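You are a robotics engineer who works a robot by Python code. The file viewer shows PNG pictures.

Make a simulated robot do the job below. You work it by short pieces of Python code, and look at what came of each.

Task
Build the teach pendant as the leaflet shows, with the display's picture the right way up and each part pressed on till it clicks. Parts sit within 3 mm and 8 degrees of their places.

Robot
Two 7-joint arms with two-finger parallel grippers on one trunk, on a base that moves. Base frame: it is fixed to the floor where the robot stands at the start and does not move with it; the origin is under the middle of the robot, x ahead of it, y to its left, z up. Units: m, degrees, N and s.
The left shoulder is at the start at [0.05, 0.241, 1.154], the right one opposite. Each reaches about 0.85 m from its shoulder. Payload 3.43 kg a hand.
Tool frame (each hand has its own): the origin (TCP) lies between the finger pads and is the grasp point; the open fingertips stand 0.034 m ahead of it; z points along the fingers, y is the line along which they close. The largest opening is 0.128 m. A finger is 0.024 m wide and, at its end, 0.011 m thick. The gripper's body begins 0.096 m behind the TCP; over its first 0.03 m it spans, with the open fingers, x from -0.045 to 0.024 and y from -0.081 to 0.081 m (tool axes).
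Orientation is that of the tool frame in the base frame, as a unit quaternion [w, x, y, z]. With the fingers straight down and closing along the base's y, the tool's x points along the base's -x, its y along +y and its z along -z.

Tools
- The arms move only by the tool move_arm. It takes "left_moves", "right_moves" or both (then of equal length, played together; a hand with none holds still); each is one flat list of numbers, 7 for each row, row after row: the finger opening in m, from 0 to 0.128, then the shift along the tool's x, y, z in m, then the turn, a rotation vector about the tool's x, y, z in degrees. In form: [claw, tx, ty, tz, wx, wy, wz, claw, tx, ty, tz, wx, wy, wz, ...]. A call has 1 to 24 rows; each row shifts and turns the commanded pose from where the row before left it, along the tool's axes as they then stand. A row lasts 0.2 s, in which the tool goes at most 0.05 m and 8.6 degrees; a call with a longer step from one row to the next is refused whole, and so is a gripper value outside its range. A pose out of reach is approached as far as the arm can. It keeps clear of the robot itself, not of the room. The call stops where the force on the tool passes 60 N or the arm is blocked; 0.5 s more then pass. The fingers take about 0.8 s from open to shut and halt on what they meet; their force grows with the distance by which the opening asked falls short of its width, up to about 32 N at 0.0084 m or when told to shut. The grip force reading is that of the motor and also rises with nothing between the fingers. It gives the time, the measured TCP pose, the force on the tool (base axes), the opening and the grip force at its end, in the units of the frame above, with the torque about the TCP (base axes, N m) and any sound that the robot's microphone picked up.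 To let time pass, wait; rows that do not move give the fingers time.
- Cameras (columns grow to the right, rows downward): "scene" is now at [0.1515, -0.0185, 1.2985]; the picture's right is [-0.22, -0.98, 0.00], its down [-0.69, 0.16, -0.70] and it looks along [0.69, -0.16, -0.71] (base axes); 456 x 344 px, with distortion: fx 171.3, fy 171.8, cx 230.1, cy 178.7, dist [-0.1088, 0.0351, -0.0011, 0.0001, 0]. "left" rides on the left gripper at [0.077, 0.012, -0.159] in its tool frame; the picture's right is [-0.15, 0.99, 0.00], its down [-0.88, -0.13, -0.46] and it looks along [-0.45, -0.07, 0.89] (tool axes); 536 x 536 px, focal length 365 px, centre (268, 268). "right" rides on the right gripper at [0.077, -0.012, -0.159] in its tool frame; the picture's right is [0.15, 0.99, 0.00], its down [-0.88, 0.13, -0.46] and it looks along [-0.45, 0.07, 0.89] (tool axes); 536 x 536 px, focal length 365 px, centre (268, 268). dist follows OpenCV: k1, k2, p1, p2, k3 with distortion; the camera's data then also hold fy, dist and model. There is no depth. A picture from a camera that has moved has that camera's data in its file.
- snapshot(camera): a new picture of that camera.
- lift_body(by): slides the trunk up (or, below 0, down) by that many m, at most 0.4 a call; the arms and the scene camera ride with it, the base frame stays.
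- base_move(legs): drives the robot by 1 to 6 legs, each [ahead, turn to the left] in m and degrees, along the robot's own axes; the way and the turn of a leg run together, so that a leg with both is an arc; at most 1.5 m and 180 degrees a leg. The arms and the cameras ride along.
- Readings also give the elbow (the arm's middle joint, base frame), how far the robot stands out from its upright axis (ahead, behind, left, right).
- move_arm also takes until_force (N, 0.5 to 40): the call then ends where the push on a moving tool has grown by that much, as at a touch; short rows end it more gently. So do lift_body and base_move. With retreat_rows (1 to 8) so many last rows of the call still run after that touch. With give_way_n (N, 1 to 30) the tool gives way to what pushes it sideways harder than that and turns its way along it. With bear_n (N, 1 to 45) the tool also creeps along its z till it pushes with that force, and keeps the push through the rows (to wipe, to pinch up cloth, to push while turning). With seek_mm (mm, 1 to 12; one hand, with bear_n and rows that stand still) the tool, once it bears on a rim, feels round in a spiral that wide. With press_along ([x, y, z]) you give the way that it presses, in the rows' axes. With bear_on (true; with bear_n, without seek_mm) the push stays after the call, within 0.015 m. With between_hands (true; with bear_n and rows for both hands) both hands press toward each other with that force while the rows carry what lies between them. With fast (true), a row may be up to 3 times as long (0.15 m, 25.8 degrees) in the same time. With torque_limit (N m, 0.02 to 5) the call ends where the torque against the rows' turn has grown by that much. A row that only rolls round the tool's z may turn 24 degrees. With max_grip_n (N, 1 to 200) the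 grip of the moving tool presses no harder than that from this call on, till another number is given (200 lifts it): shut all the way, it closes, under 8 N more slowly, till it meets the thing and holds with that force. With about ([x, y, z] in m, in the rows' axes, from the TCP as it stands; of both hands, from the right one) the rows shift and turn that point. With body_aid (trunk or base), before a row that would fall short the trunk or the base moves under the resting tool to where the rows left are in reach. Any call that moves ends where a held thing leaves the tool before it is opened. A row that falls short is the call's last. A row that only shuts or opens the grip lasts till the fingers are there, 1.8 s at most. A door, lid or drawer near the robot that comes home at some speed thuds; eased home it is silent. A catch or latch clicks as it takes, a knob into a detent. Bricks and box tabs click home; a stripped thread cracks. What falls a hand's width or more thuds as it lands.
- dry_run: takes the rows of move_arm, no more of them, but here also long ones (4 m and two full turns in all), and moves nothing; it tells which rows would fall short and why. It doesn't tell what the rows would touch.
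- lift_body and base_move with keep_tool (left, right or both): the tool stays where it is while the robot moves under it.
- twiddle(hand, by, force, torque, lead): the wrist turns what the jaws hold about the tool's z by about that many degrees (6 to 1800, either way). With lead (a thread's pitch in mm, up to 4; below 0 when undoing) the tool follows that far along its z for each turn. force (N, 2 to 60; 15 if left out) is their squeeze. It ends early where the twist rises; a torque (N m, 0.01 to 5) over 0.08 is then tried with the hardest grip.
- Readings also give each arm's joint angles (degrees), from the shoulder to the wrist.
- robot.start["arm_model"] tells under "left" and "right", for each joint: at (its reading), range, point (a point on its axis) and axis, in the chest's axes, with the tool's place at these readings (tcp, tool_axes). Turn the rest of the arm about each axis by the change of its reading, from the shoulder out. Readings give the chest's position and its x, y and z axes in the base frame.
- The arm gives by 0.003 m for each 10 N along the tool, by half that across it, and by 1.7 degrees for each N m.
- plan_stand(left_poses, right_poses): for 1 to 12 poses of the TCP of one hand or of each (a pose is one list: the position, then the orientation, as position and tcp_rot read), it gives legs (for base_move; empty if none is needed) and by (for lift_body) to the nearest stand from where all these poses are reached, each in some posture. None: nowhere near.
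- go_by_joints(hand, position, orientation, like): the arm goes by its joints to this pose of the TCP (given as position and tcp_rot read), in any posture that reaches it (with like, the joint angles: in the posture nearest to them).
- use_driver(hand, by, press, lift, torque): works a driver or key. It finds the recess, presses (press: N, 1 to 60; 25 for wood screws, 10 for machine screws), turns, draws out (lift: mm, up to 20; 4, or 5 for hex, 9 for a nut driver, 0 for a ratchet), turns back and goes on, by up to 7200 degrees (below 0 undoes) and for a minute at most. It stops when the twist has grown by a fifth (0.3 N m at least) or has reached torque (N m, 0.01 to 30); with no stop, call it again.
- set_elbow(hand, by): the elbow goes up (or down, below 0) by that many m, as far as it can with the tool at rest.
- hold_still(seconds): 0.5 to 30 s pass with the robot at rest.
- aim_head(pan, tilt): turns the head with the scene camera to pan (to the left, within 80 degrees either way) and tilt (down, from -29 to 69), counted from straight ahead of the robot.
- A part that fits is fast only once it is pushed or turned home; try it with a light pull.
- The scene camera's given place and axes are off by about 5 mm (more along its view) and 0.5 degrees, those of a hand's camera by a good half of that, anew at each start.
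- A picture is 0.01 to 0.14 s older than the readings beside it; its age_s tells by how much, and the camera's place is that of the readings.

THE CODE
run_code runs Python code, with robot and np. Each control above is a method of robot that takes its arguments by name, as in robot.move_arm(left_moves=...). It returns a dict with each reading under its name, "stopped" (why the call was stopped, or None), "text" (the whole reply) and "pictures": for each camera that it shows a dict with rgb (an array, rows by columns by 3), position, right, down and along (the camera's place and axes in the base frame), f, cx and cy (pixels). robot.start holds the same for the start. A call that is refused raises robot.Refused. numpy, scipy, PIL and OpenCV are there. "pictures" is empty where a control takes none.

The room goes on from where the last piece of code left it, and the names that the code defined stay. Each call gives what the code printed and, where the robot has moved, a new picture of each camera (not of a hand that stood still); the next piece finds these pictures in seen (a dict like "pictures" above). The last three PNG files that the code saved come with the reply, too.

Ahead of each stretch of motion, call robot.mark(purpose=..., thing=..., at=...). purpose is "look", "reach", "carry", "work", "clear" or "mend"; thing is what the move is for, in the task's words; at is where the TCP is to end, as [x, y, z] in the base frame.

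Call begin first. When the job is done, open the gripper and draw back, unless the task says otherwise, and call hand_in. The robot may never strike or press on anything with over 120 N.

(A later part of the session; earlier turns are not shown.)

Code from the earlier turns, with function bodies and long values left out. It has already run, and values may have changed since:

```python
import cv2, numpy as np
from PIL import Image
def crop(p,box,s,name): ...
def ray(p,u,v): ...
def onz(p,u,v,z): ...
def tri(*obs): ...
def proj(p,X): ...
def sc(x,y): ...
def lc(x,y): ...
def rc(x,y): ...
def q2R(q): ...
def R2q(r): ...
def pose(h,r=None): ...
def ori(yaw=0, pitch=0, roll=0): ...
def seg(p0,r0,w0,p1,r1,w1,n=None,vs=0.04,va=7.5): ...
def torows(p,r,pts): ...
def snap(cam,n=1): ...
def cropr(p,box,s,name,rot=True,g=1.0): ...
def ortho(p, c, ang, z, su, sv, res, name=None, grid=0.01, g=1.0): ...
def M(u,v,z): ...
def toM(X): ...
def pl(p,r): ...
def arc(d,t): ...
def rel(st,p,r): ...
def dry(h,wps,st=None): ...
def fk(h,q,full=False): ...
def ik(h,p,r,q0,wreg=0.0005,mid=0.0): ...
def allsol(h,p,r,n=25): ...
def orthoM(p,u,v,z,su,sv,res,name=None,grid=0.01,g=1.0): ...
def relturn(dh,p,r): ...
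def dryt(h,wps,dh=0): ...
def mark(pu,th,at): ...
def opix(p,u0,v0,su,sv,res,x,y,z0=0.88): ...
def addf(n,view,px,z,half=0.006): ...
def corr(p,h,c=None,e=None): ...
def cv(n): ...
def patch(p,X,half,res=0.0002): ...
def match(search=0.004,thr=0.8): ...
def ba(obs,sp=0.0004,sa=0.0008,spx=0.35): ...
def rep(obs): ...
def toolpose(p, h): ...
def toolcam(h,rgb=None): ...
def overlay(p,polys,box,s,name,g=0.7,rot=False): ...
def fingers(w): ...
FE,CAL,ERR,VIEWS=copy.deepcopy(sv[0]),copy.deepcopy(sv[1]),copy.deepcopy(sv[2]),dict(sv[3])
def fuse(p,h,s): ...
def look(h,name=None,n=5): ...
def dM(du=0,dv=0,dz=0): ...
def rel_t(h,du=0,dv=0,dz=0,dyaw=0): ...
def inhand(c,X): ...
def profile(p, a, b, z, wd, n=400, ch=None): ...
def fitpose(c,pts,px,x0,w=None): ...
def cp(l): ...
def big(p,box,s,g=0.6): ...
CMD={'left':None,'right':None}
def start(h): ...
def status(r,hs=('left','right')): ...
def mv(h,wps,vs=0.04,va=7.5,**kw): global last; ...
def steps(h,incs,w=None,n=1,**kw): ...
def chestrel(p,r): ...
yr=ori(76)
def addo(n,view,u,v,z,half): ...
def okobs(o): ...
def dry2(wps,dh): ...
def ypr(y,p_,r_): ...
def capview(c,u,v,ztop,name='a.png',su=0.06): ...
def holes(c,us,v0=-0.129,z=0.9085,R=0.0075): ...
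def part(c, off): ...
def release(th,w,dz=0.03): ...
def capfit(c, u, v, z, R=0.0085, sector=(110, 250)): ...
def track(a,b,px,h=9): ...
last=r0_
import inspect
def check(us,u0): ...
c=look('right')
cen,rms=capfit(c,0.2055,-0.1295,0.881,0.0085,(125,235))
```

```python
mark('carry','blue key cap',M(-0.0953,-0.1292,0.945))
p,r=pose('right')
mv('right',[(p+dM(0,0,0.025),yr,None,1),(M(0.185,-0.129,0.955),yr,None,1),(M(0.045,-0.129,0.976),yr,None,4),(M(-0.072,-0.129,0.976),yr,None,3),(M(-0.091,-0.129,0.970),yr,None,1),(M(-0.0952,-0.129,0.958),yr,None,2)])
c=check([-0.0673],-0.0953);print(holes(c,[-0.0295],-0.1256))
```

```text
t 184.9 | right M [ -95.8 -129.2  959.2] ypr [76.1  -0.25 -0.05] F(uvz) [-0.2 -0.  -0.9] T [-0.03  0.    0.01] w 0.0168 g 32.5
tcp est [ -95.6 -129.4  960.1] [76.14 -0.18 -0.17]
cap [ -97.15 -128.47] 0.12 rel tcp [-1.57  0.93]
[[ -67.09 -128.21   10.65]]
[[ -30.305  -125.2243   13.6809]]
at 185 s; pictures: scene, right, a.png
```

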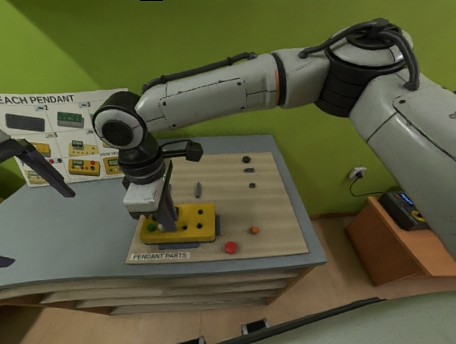

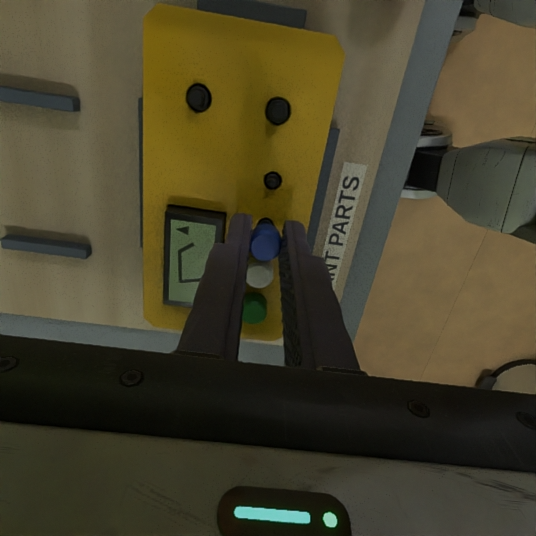

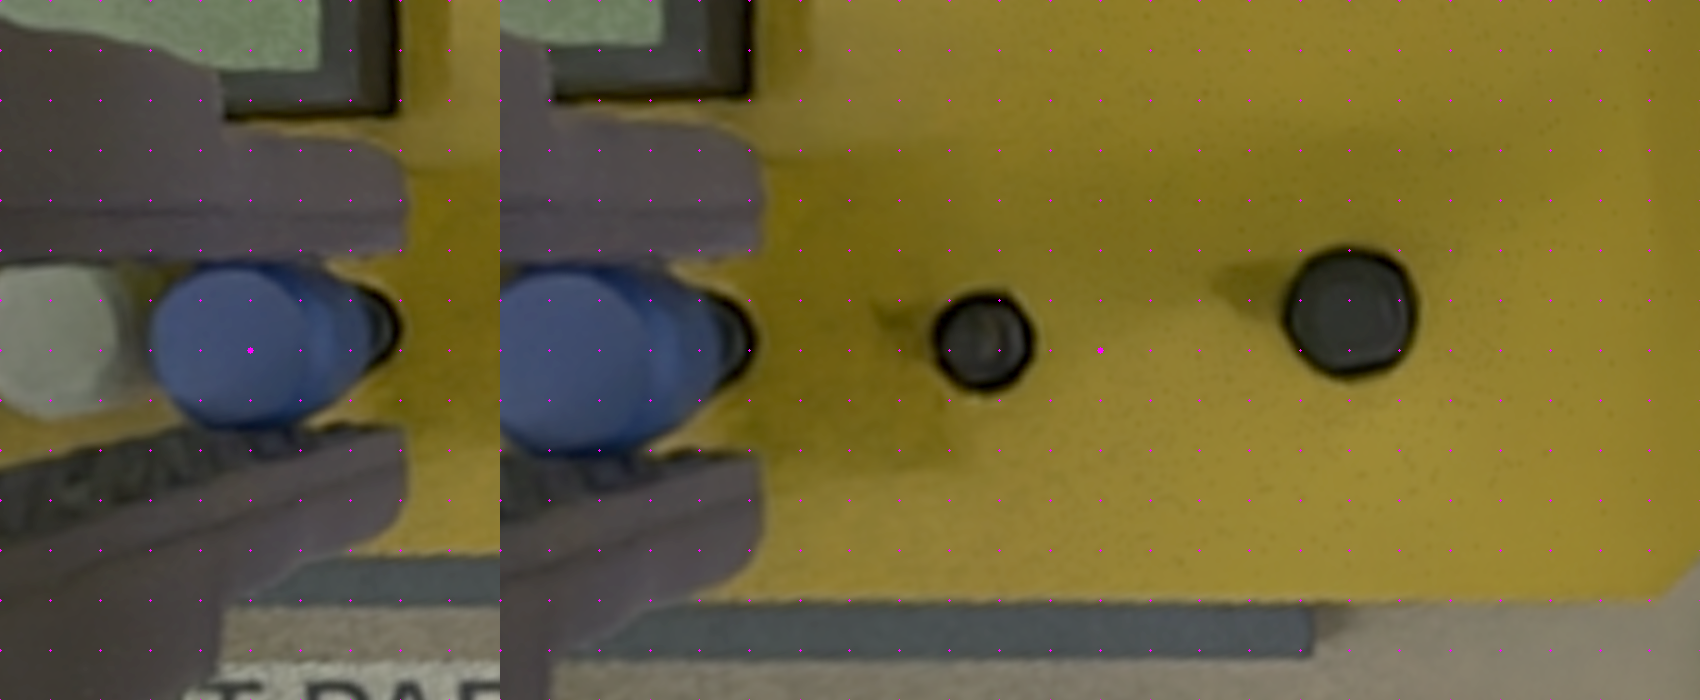

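```python
mark('work','blue key cap',M(-0.0946,-0.129,0.945))
steps('right',[(1.0,0.2,-3,1),(0,0,-16,7)],until_force=13)
c=check([-0.0673],-0.0953);print(CMD['right'] and toM(CMD['right'][0])*1000)
```

```text
t 186.8 | right M [ -93.8 -128.2  944.6] ypr [76.19 -0.54 -0.42] F(uvz) [-1.1  1.7 10. ] T [ 0.05 -0.01 -0.01] w 0.0168 g 31.7
   >> heard: snap
tcp est [ -93.3 -129.   945.3] [76.14 -0.54 -0.52]
cap [ -95.21 -127.69] 0.28 rel tcp [-1.93  1.29]
[[ -66.85 -127.68   10.61]]
[ -94.7863 -129.0109  940.2   ]
at 187 s; pictures: scene, right, a.png
```

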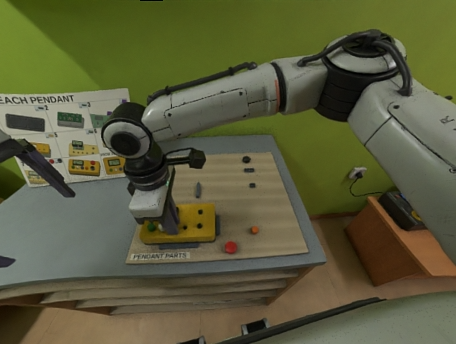

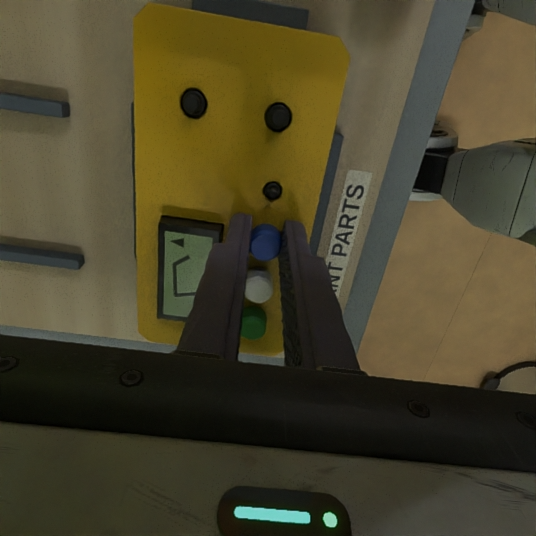

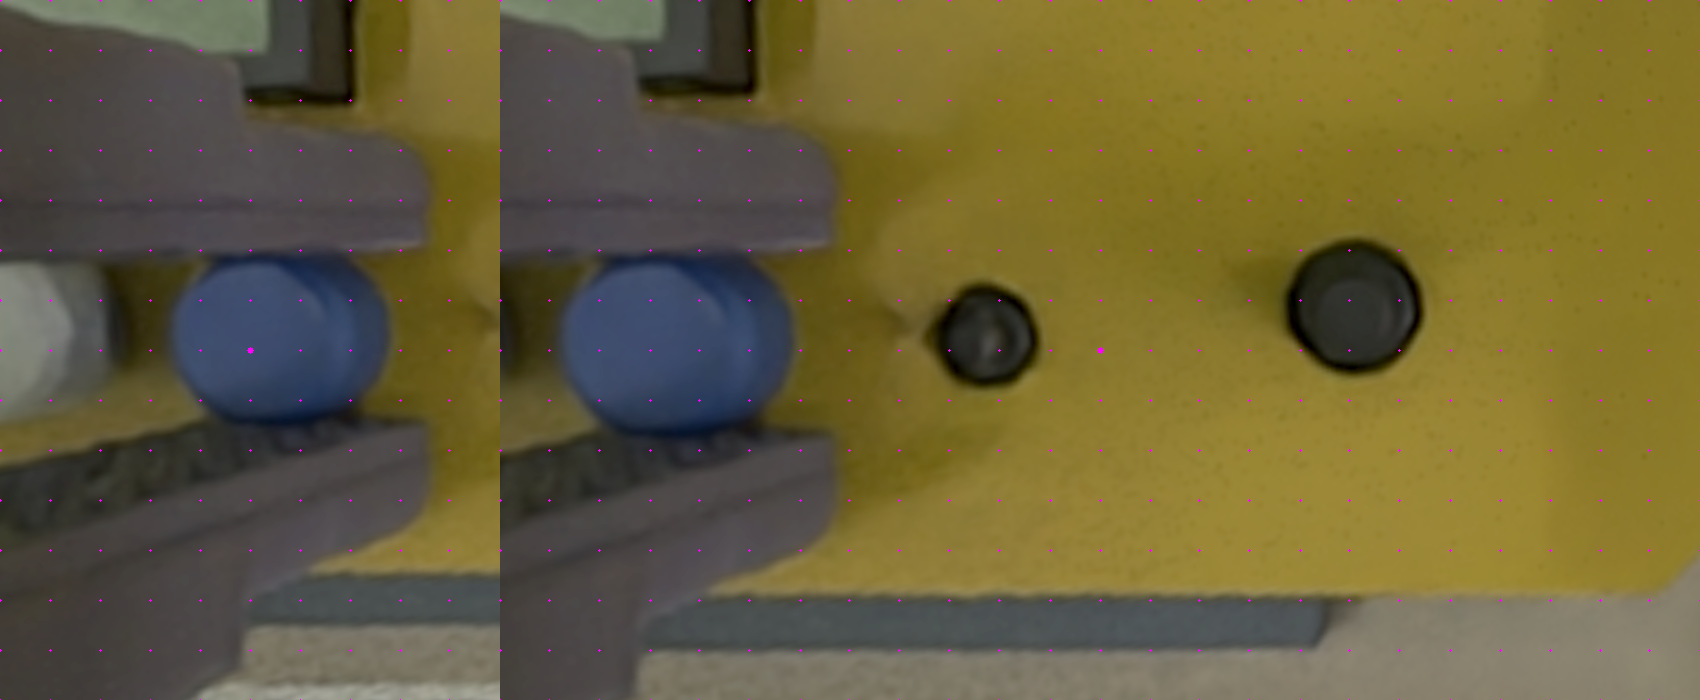

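```python
mark('clear','blue key cap',M(-0.0946,-0.129,0.968))
steps('right',[(0.4,0,3.8,2)])
assert np.linalg.norm(last['right_ft_force'])<6
mv('right',[(None,None,0.021,1)]);CMD['right']=None
if last['right_width']>0.0195 and np.linalg.norm(last['right_ft_force'])<4:
    steps('right',[(0,0,8,1),(0,0,16,1)])
c=look('right');capview(c,-0.0953,-0.129,0.9205)
print(holes(c,[-0.0673]).round(2),holes(c,[-0.0295],-0.1256),holes(c,[-0.0295],-0.0836))
```

```text
t 187.3 | right M [ -93.8 -128.2  944.6] ypr [76.19 -0.38 -0.44] F(uvz) [-1.8  1.4  3.9] T [0.01 0.03 0.01] w 0.0168 g 31.5
t 188.5 | right M [ -93.7 -127.9  944.5] ypr [76.03 -0.2  -0.3 ] F(uvz) [ 0.3 -0.  -0.6] T [ 0.03 -0.04 -0.03] w 0.021 g 0.1
t 189.5 | right M [ -92.1 -132.1  968.4] ypr [76.19 -0.36 -0.28] F(uvz) [0.5 0.1 0.6] T [ 0.01 -0.02  0.  ] w 0.021 g 0.1
tcp est [ -92.3 -131.3  969.5] [76.08 -0.45 -0.4 ]
[[ -67.51 -128.33   10.53]] [[ -30.6891 -125.3514   13.7148]] [[-30.5017 -83.7092  13.679 ]]
at 190 s; pictures: scene, right, a.png
```

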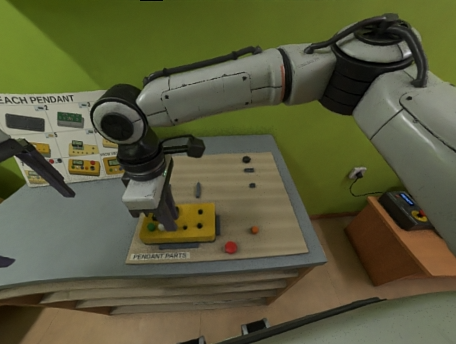

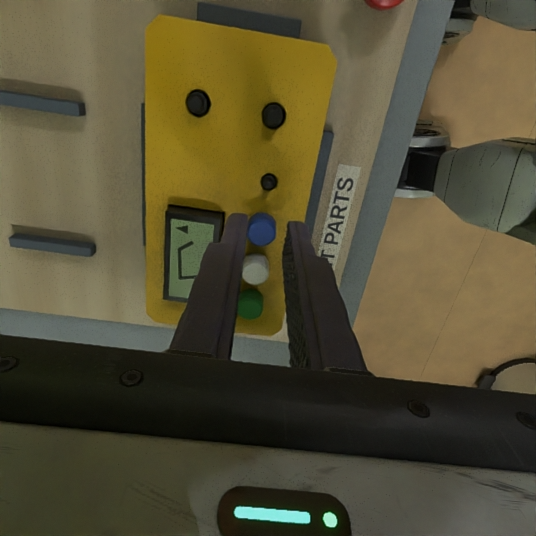

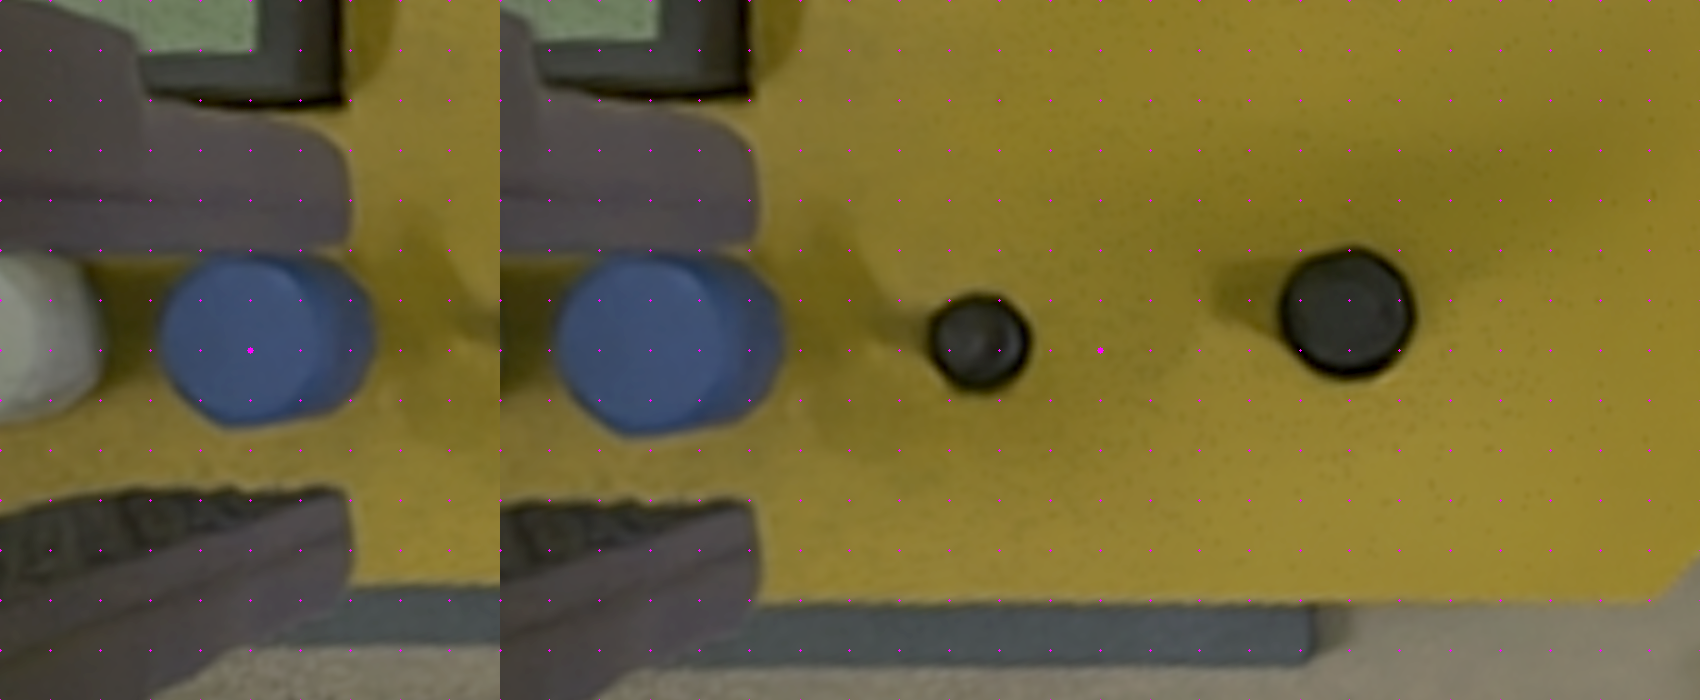

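```python
mark('reach','orange key cap',M(0.1135,-0.130,0.906))
mv('right',[(M(-0.070,-0.131,0.974),yr,0.021,1),(M(0.045,-0.130,0.972),yr,0.026,3),(M(0.092,-0.130,0.958),yr,0.026,2),(M(0.108,-0.130,0.943),yr,0.026,1),(M(0.1126,-0.130,0.928),yr,0.026,2)])
c=look('right')
cen,rms=capfit(c,0.1130,-0.1292,0.881,0.0085,(110,250));print(cen*1000,rms)
orthoM(c,0.113,-0.13,0.881,0.04,0.04,0.0001,'a.png',0.005,0.8)
```

```text
t 192.0 | right M [ 113.1 -128.2  931. ] ypr [75.62  0.09  0.07] F(uvz) [-0.2  0.5  0.5] T [-0.01 -0.    0.  ] w 0.026 g 0.0
tcp est [ 112.2 -127.8  930.3] [75.63  0.13  0.03]
[ 113.206  -128.8849] 0.13992655845782945
at 192 s; pictures: scene, right, a.png
```

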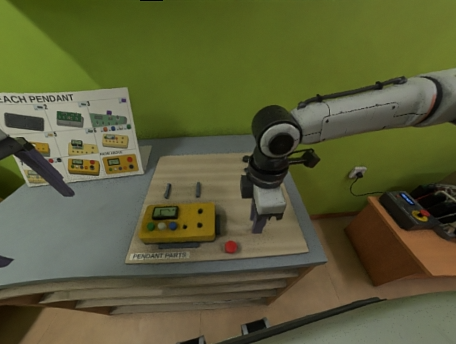

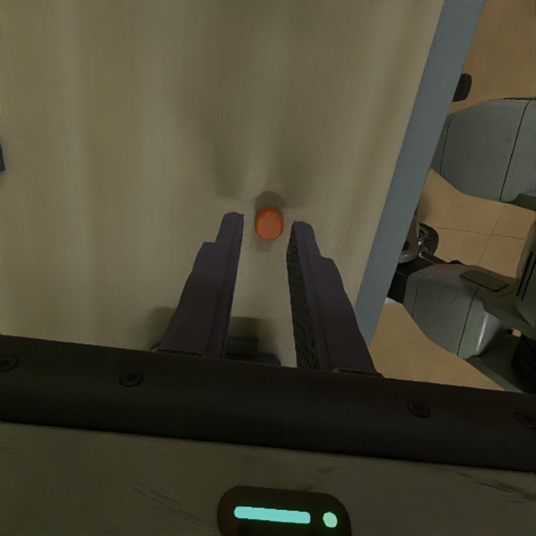

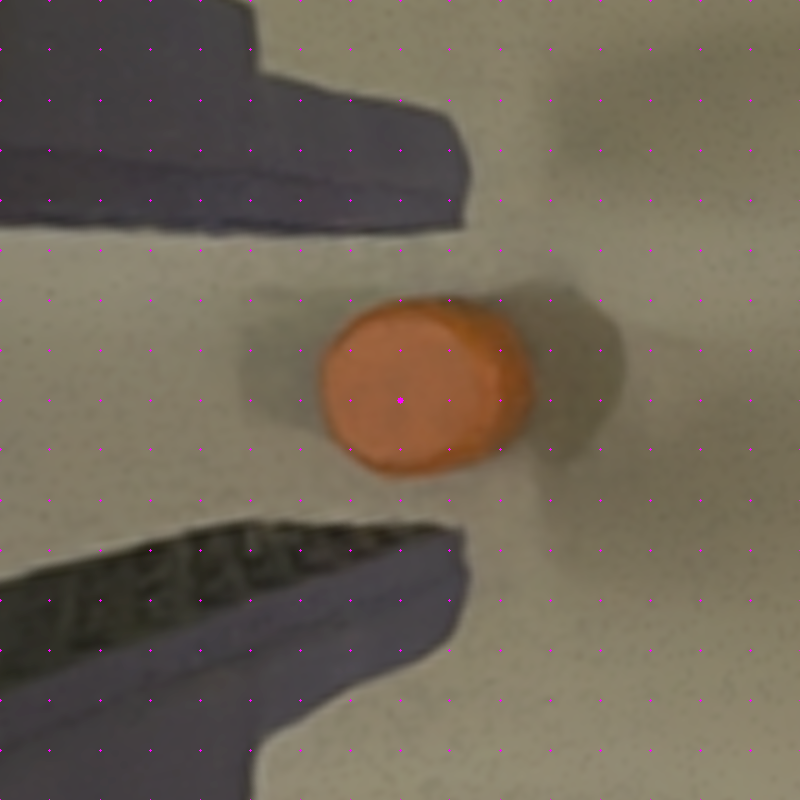

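```python
steps('right',[(1.0,-1.4,-14,1),(0,0,-10.5,2)],until_force=4)
if last['stopped'] is None:
    mv('right',[(None,None,0.006,1)])
c=look('right')
cen,rms=capfit(c,0.1132,-0.1292,0.881,0.0085,(125,235));print(cen*1000,rms,(cen-toM(c['tcp'])[:2])*1000)
orthoM(c,0.113,-0.13,0.881,0.03,0.03,0.0001,'a.png',0.005,0.8)
```

```text
t 193.4 | right M [ 111.5 -130.5  904.8] ypr [75.62  0.09  0.07] F(uvz) [-0.3  0.7 -0.3] T [-0.   -0.04  0.01] w 0.026 g 0.0
t 193.9 | right M [ 111.4 -130.3  905. ] ypr [76.19  0.27  0.21] F(uvz) [-0.1  0.1 -0.8] T [ 0.01  0.01 -0.01] w 0.0169 g 31.6
tcp est [ 111.3 -130.2  905.5] [76.15  0.18  0.16]
[ 112.6632 -129.4668] 0.30433753604161895 [1.3269 0.7121]
at 194 s; pictures: scene, right, a.png
```

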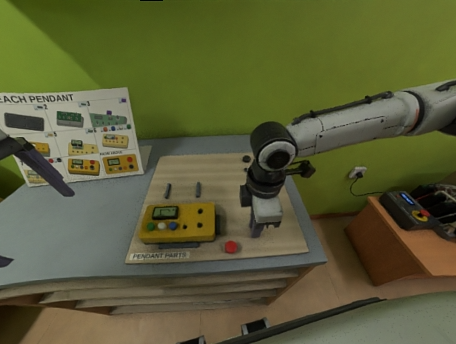

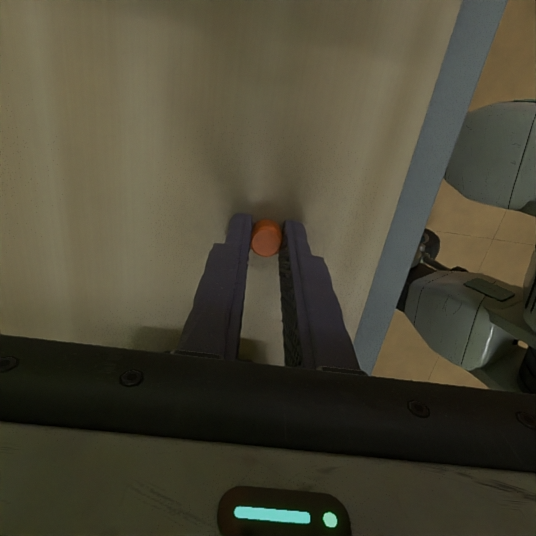

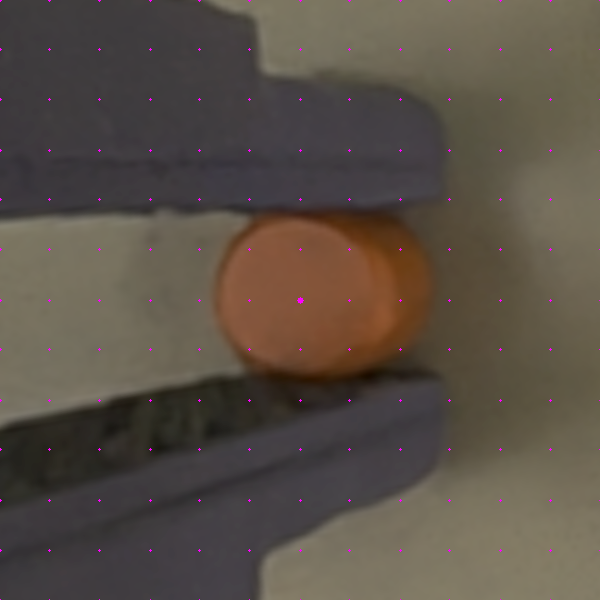

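```python
mark('carry','orange key cap',M(-0.0685,-0.129,0.944))
p,r=pose('right')
mv('right',[(p+dM(0,0,0.025),yr,None,1),(M(0.095,-0.129,0.955),yr,None,1),(M(0.035,-0.129,0.975),yr,None,2),(M(-0.046,-0.129,0.975),yr,None,2),(M(-0.064,-0.129,0.969),yr,None,1),(M(-0.0682,-0.129,0.957),yr,None,2)])
c=check([],-0.0673);print(holes(c,[-0.030],-0.1256),holes(c,[-0.030],-0.0836))
for u in (-0.0953,-0.1231): print(capfit(c,u,-0.1285,0.9205,0.0083,(125,235)))
```

```text
t 196.2 | right M [ -67.6 -129.3  955. ] ypr [75.78 -0.32  0.04] F(uvz) [-0.9 -0.3  0.6] T [-0.02 -0.    0.01] w 0.0169 g 31.7
tcp est [ -68.6 -129.3  956.2] [75.81 -0.44  0.03]
cap [ -68.59 -127.8 ] 0.87 rel tcp [0.05 1.51]
[[ -31.1028 -125.3391   13.6832]] [[-30.7599 -83.6543  13.5316]]
(array([-0.097 , -0.1278]), np.float64(0.15812934868864423))
(array([-0.1253, -0.1279]), np.float64(0.19864789209492675))
at 196 s; pictures: scene, right, a.png
```

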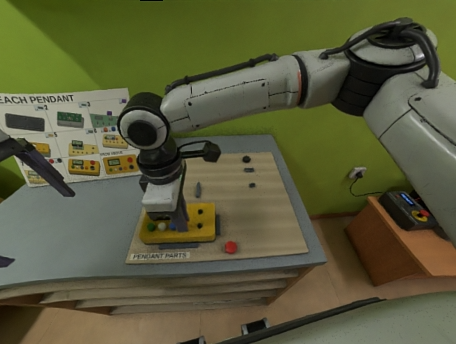

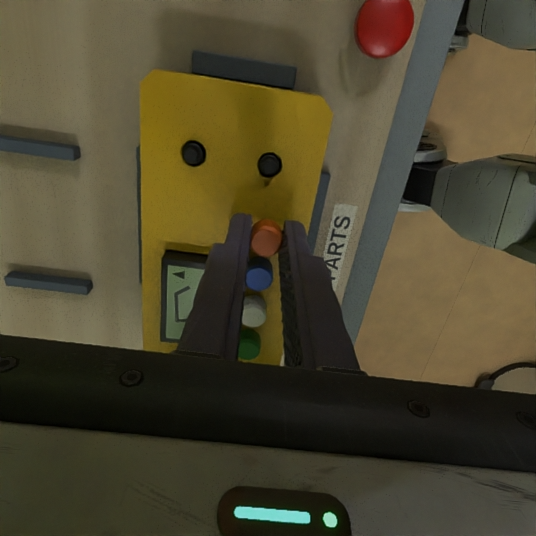

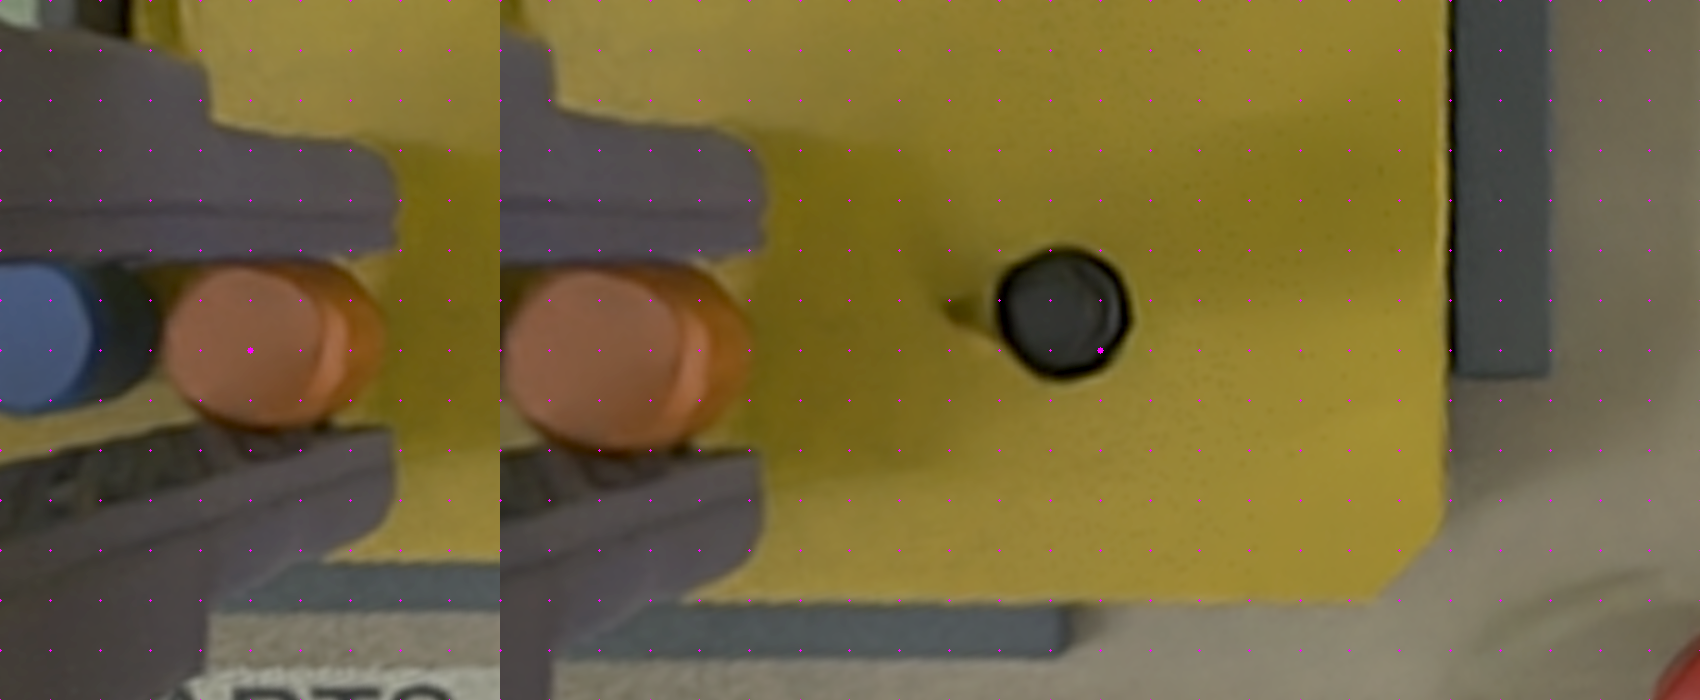

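```python
mark('work','orange key cap',M(-0.0685,-0.129,0.944))
steps('right',[(-0.6,0.1,-1.5,1),(0,0,-15,7)],until_force=13)
c=check([],-0.0673);print(CMD['right'] and toM(CMD['right'][0])*1000)
```

```text
t 198.3 | right M [ -69.2 -127.2  945.3] ypr [75.78 -0.39  0.13] F(uvz) [-0.  -1.5  9.7] T [-0.09 -0.08  0.03] w 0.0169 g 32.1
   >> heard: snap
tcp est [ -69.  -128.2  945. ] [75.81 -0.38  0.06]
cap [ -68.34 -128.18] 0.87 rel tcp [0.66 0.04]
[ -68.228  -129.2015  938.5   ]
at 198 s; pictures: scene, right, a.png
```

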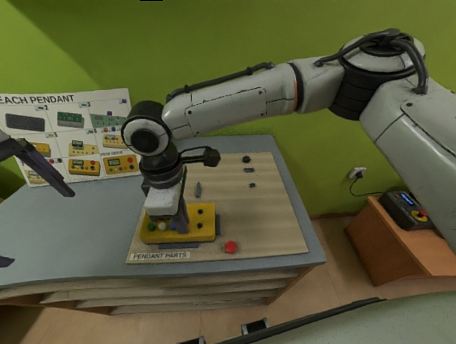

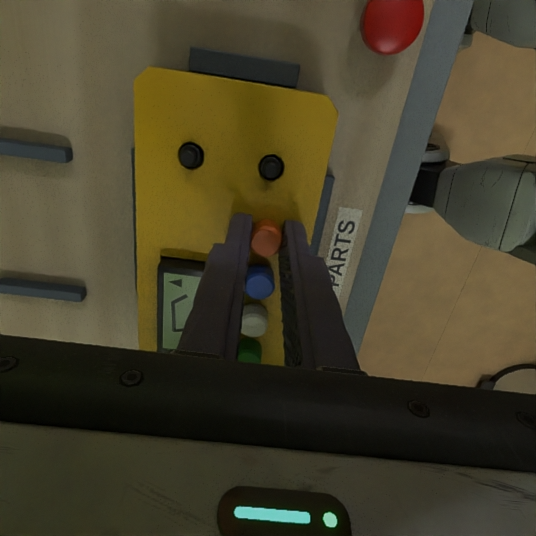

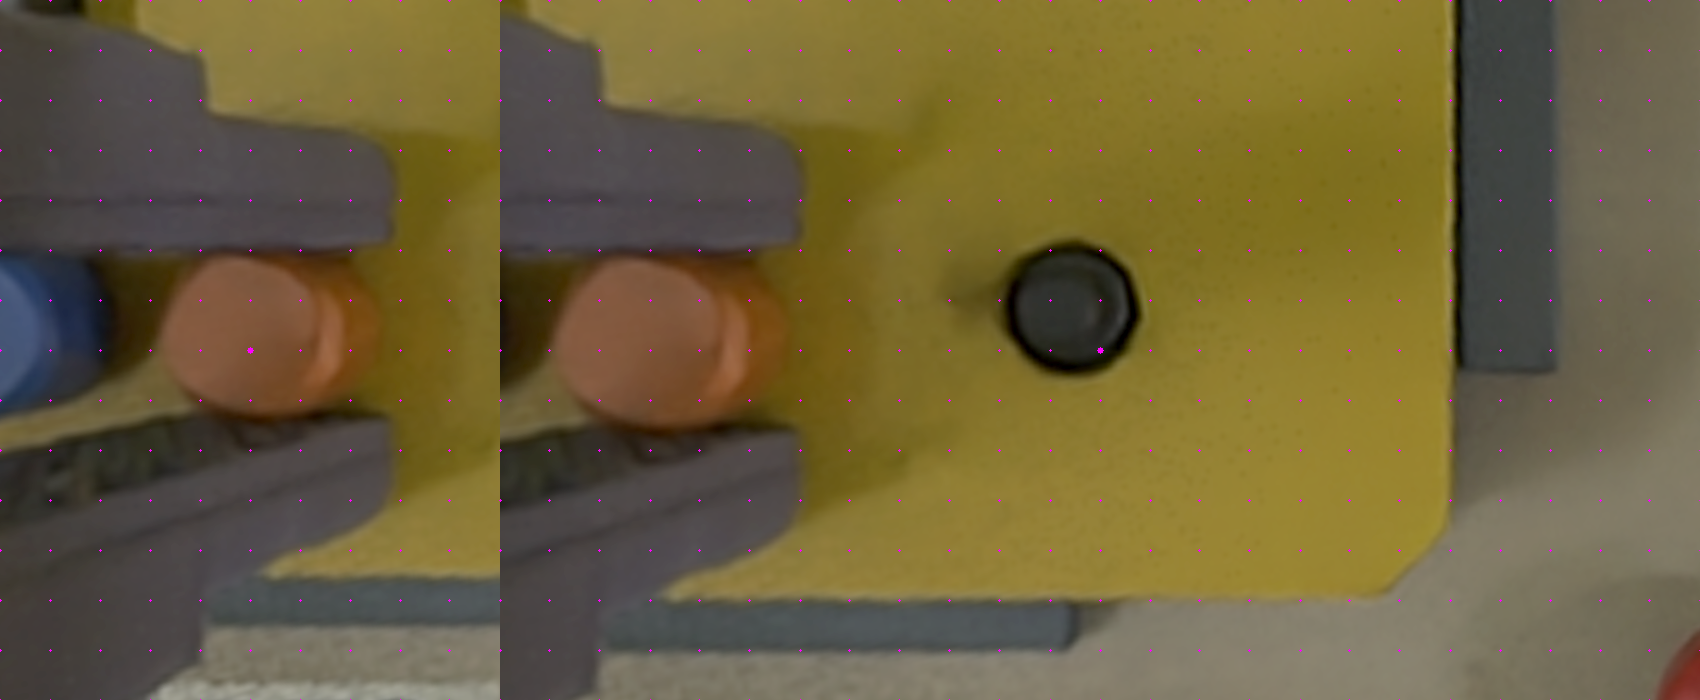

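```python
mark('clear','orange key cap',M(-0.0685,-0.129,0.968))
steps('right',[(0,0.3,5.3,2)])
assert np.linalg.norm(last['right_ft_force'])<6
mv('right',[(None,None,0.028,1)]);CMD['right']=None
if last['right_width']>0.026 and np.linalg.norm(last['right_ft_force'])<4:
    steps('right',[(0,0,8,1),(0,0,17,1)])
c=look('right');cA=c
print(holes(c,[-0.0305],-0.1256),holes(c,[-0.0305],-0.0836))
orthoM(c,0.044,-0.176,0.880,0.03,0.03,0.0001,'a.png',0.005,0.8)
orthoM(c,-0.07,-0.105,0.9205,0.11,0.06,0.00015,'b.png',0.01,0.8)
```

```text
t 199.0 | right M [ -67.9 -127.6  945.9] ypr [76.03 -0.44  0.38] F(uvz) [-1.1 -0.5 -3.6] T [-0.16  0.06  0.04] w 0.0169 g 32.4
t 199.8 | right M [ -67.7 -128.1  947.5] ypr [75.78 -0.34 -0.12] F(uvz) [ 0.1 -0.4  0.1] T [-0.01  0.01 -0.01] w 0.0282 g 0.1
t 200.6 | right M [ -68.9 -126.5  974.2] ypr [76.03 -0.34 -0.12] F(uvz) [-0.   0.9  0.5] T [ 0.01 -0.03  0.01] w 0.0282 g 0.2
tcp est [ -68.9 -127.3  974. ] [75.95 -0.42 -0.22]
[[ -29.8703 -125.0353   13.5669]] [[-29.9809 -83.1852  13.6832]]
at 201 s; pictures: scene, right, a.png, b.png
```

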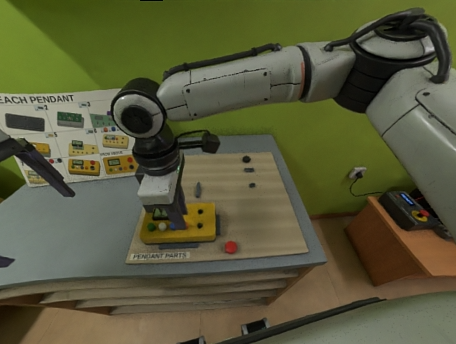

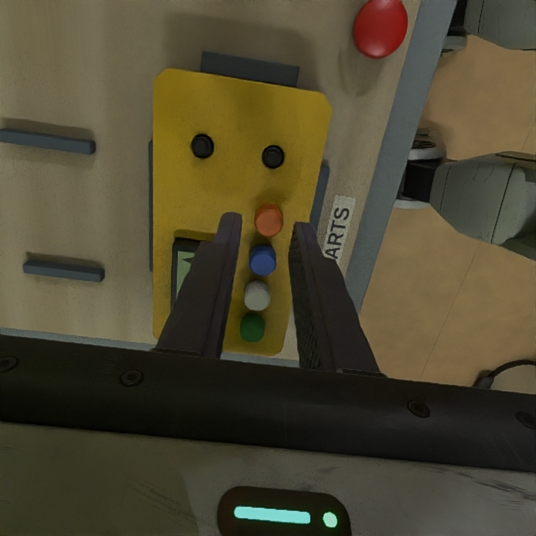

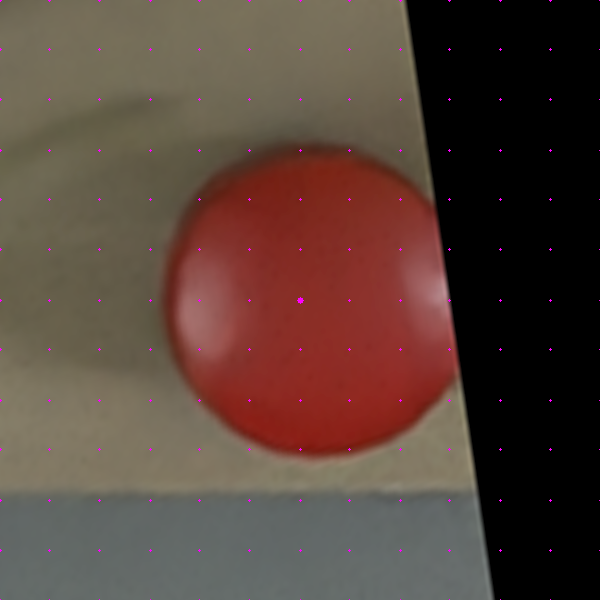

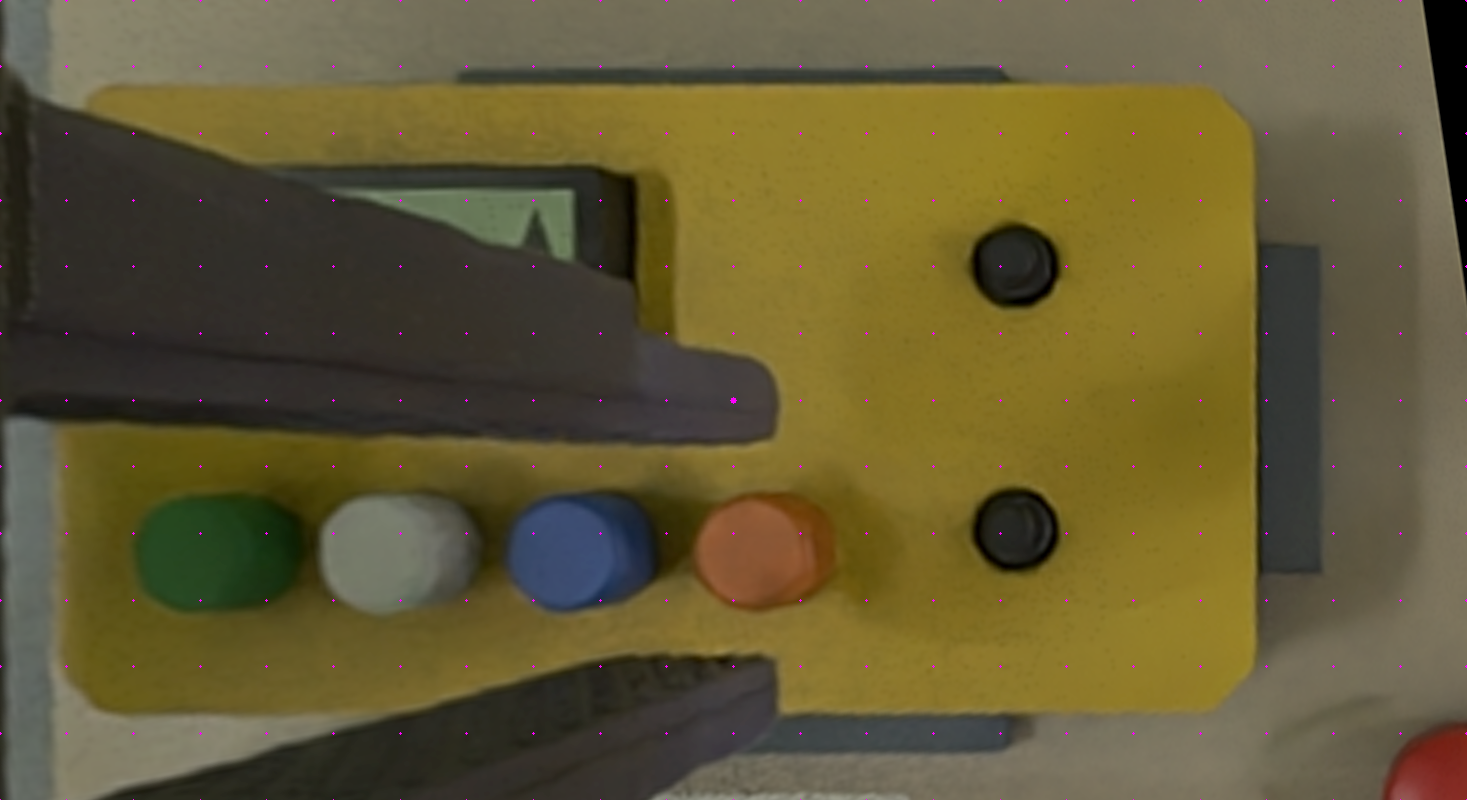

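```python
print(list(VIEWS.keys()))
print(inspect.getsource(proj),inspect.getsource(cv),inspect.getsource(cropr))
X=M(0.045,-0.176,0.878)
tiles=[]
for k in VIEWS:
    try:
        c=cv(k);px=np.ravel(proj(c,X));H,Wd=c['rgb'].shape[:2]
        d=X-np.array(c['position']);
        if d@np.array(c['along'])>0 and 15<px[0]<Wd-15 and 15<px[1]<H-15:
            col=c['rgb'][int(px[1]),int(px[0])].astype(float)
            if col[0]>1.8*col[1]:
                el=np.degrees(np.arcsin(-d[2]/np.linalg.norm(d)))
                print(k,VIEWS[k][0],px.round(0),round(np.linalg.norm(d),3),round(el,1))
    except Exception as e: print(k,'err',e)
```

```text
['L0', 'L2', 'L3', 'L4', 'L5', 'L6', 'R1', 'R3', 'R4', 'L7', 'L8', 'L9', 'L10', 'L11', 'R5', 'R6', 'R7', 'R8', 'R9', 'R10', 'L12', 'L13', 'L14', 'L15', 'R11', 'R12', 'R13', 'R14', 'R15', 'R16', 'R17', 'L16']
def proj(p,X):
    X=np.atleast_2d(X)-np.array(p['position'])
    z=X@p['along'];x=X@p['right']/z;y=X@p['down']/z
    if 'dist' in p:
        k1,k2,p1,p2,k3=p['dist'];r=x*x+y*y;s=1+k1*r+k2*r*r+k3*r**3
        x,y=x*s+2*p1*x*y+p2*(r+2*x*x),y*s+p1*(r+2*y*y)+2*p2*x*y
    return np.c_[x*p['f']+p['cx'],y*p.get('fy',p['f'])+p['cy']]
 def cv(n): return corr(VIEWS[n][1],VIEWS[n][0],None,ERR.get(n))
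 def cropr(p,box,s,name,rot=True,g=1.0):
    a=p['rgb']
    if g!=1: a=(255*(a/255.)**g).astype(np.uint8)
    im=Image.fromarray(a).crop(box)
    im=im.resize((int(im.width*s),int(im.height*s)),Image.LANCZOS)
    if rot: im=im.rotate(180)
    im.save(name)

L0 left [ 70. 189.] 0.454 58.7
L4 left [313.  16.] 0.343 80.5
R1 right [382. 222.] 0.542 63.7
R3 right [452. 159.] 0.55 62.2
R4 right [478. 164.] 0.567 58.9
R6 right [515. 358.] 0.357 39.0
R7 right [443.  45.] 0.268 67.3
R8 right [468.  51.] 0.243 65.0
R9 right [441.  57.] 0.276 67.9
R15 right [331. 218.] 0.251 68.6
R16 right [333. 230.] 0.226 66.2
at 201 s; pictures: none, as the robot has not moved
```

```python
def sideview(c,X,half=0.03,res=0.0002):
    # virtual camera looking straight at X, world up = image up
    P=np.array(c['position']);d=X-P;D=np.linalg.norm(d);d/=D
    rt=np.cross(d,[0,0,1.]);rt/=np.linalg.norm(rt);up=np.cross(rt,d)
    n=int(2*half/res);g=(np.arange(n)+.5)*res-half
    A,B=np.meshgrid(g,-g);pts=X+A.reshape(-1,1)*rt+B.reshape(-1,1)*up
    px=proj(c,pts).astype(np.float32)-0.5
    im=cv2.remap(c['rgb'].astype(np.float32),px[:,0].reshape(n,n),px[:,1].reshape(n,n),cv2.INTER_CUBIC)
    return (255*(np.clip(im,0,255)/255)**0.7).astype(np.uint8)
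X=M(0.045,-0.176,0.878)
ims=[sideview(cv(k),X,0.03,0.00015) for k in ['L0','R6','R8','R15','R16']]
sc=fuse(snap('scene',8),'scene',last) if False else None
s=[robot.snapshot(camera='scene')['pictures']['scene'] for i in range(6)];p=dict(s[0]);p['rgb']=np.mean([q['rgb'] for q in s],0)
ims.append(sideview(p,X,0.03,0.00015))
Image.fromarray(np.vstack([np.hstack(ims[:3]),np.hstack(ims[3:])])).save('a.png')
```

```text
at 201 s; pictures: a.png
```

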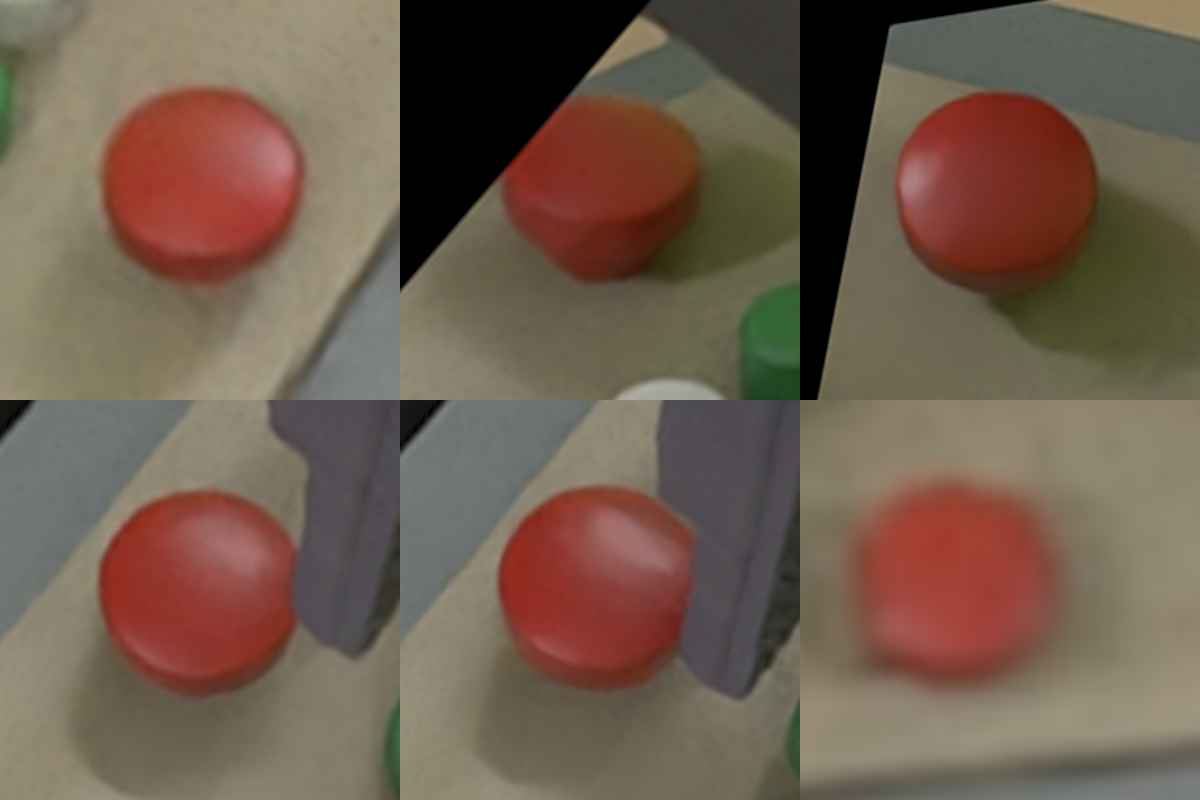

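```python
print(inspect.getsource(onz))
for px in [(150,140),(200,137),(250,135),(272,134)]:
    print(px,(toM(np.ravel(onz(p,px,0.862)))*1000).round(0))
X=M(0.132,0.165,0.878);ks=[]
for k in VIEWS:
    c=cv(k);px=np.ravel(proj(c,X));d=X-np.array(c['position'])
    if d@np.array(c['along'])>0 and 10<px[0]<526 and 10<px[1]<350:
        print(k,px.round(0),round(np.linalg.norm(d),3),round(np.degrees(np.arcsin(-d[2]/np.linalg.norm(d))),1));ks.append(k)
ims=[sideview(cv(k),X,0.03,0.0002) for k in ks]+[sideview(p,X,0.03,0.0002)]
while len(ims)%5: ims.append(np.zeros_like(ims[0]))
Image.fromarray(np.vstack([np.hstack(ims[i:i+5]) for i in range(0,len(ims),5)])).save('a.png')
print(dry('right',[(M(0.132,0.165,0.95),yr),(M(0.132,0.165,0.905),yr),(M(-0.03,-0.125,0.96),yr),(M(0.045,-0.176,0.95),ori(6)),(M(0.045,-0.176,0.905),ori(6)),(M(-0.03,-0.083,0.945),ori(6))]))
```

```text
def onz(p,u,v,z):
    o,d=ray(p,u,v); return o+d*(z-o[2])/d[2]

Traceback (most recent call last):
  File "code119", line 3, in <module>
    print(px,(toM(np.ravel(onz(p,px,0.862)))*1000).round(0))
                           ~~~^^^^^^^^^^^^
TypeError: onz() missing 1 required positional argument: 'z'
at 201 s; pictures: none, as the robot has not moved
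```

```python
for px in [(150,140),(200,137),(250,135),(272,134)]:
    print(px,(toM(np.ravel(onz(p,px[0],px[1],0.862)))*1000).round(0))
X=M(0.132,0.165,0.878);ks=[]
for k in VIEWS:
    c=cv(k);px=np.ravel(proj(c,X));d=X-np.array(c['position'])
    if d@np.array(c['along'])>0 and 10<px[0]<526 and 10<px[1]<350:
        print(k,px.round(0),round(np.linalg.norm(d),3),round(np.degrees(np.arcsin(-d[2]/np.linalg.norm(d))),1));ks.append(k)
ims=[sideview(cv(k),X,0.03,0.0002) for k in ks]+[sideview(p,X,0.03,0.0002)]
while len(ims)%5: ims.append(np.zeros_like(ims[0]))
Image.fromarray(np.vstack([np.hstack(ims[i:i+5]) for i in range(0,len(ims),5)])).save('a.png')
print(dry('right',[(M(0.132,0.165,0.95),yr),(M(0.132,0.165,0.905),yr),(M(-0.03,-0.125,0.96),yr),(M(0.045,-0.176,0.95),ori(6)),(M(0.045,-0.176,0.905),ori(6)),(M(-0.03,-0.083,0.945),ori(6))]))
```

```text
(150, 140) [-314.  368.  862.]
(200, 137) [-74. 373. 862.]
(250, 135) [167. 376. 862.]
(272, 134) [278. 380. 862.]
R3 [316. 350.] 0.639 49.5
R5 [ 83. 165.] 0.33 61.6
R6 [ 61. 189.] 0.265 58.0
R10 [179. 193.] 0.275 69.8
R11 [179. 191.] 0.276 69.9
R12 [172. 218.] 0.221 65.9
every row is in reach
at 201 s; pictures: scene, a.png
```

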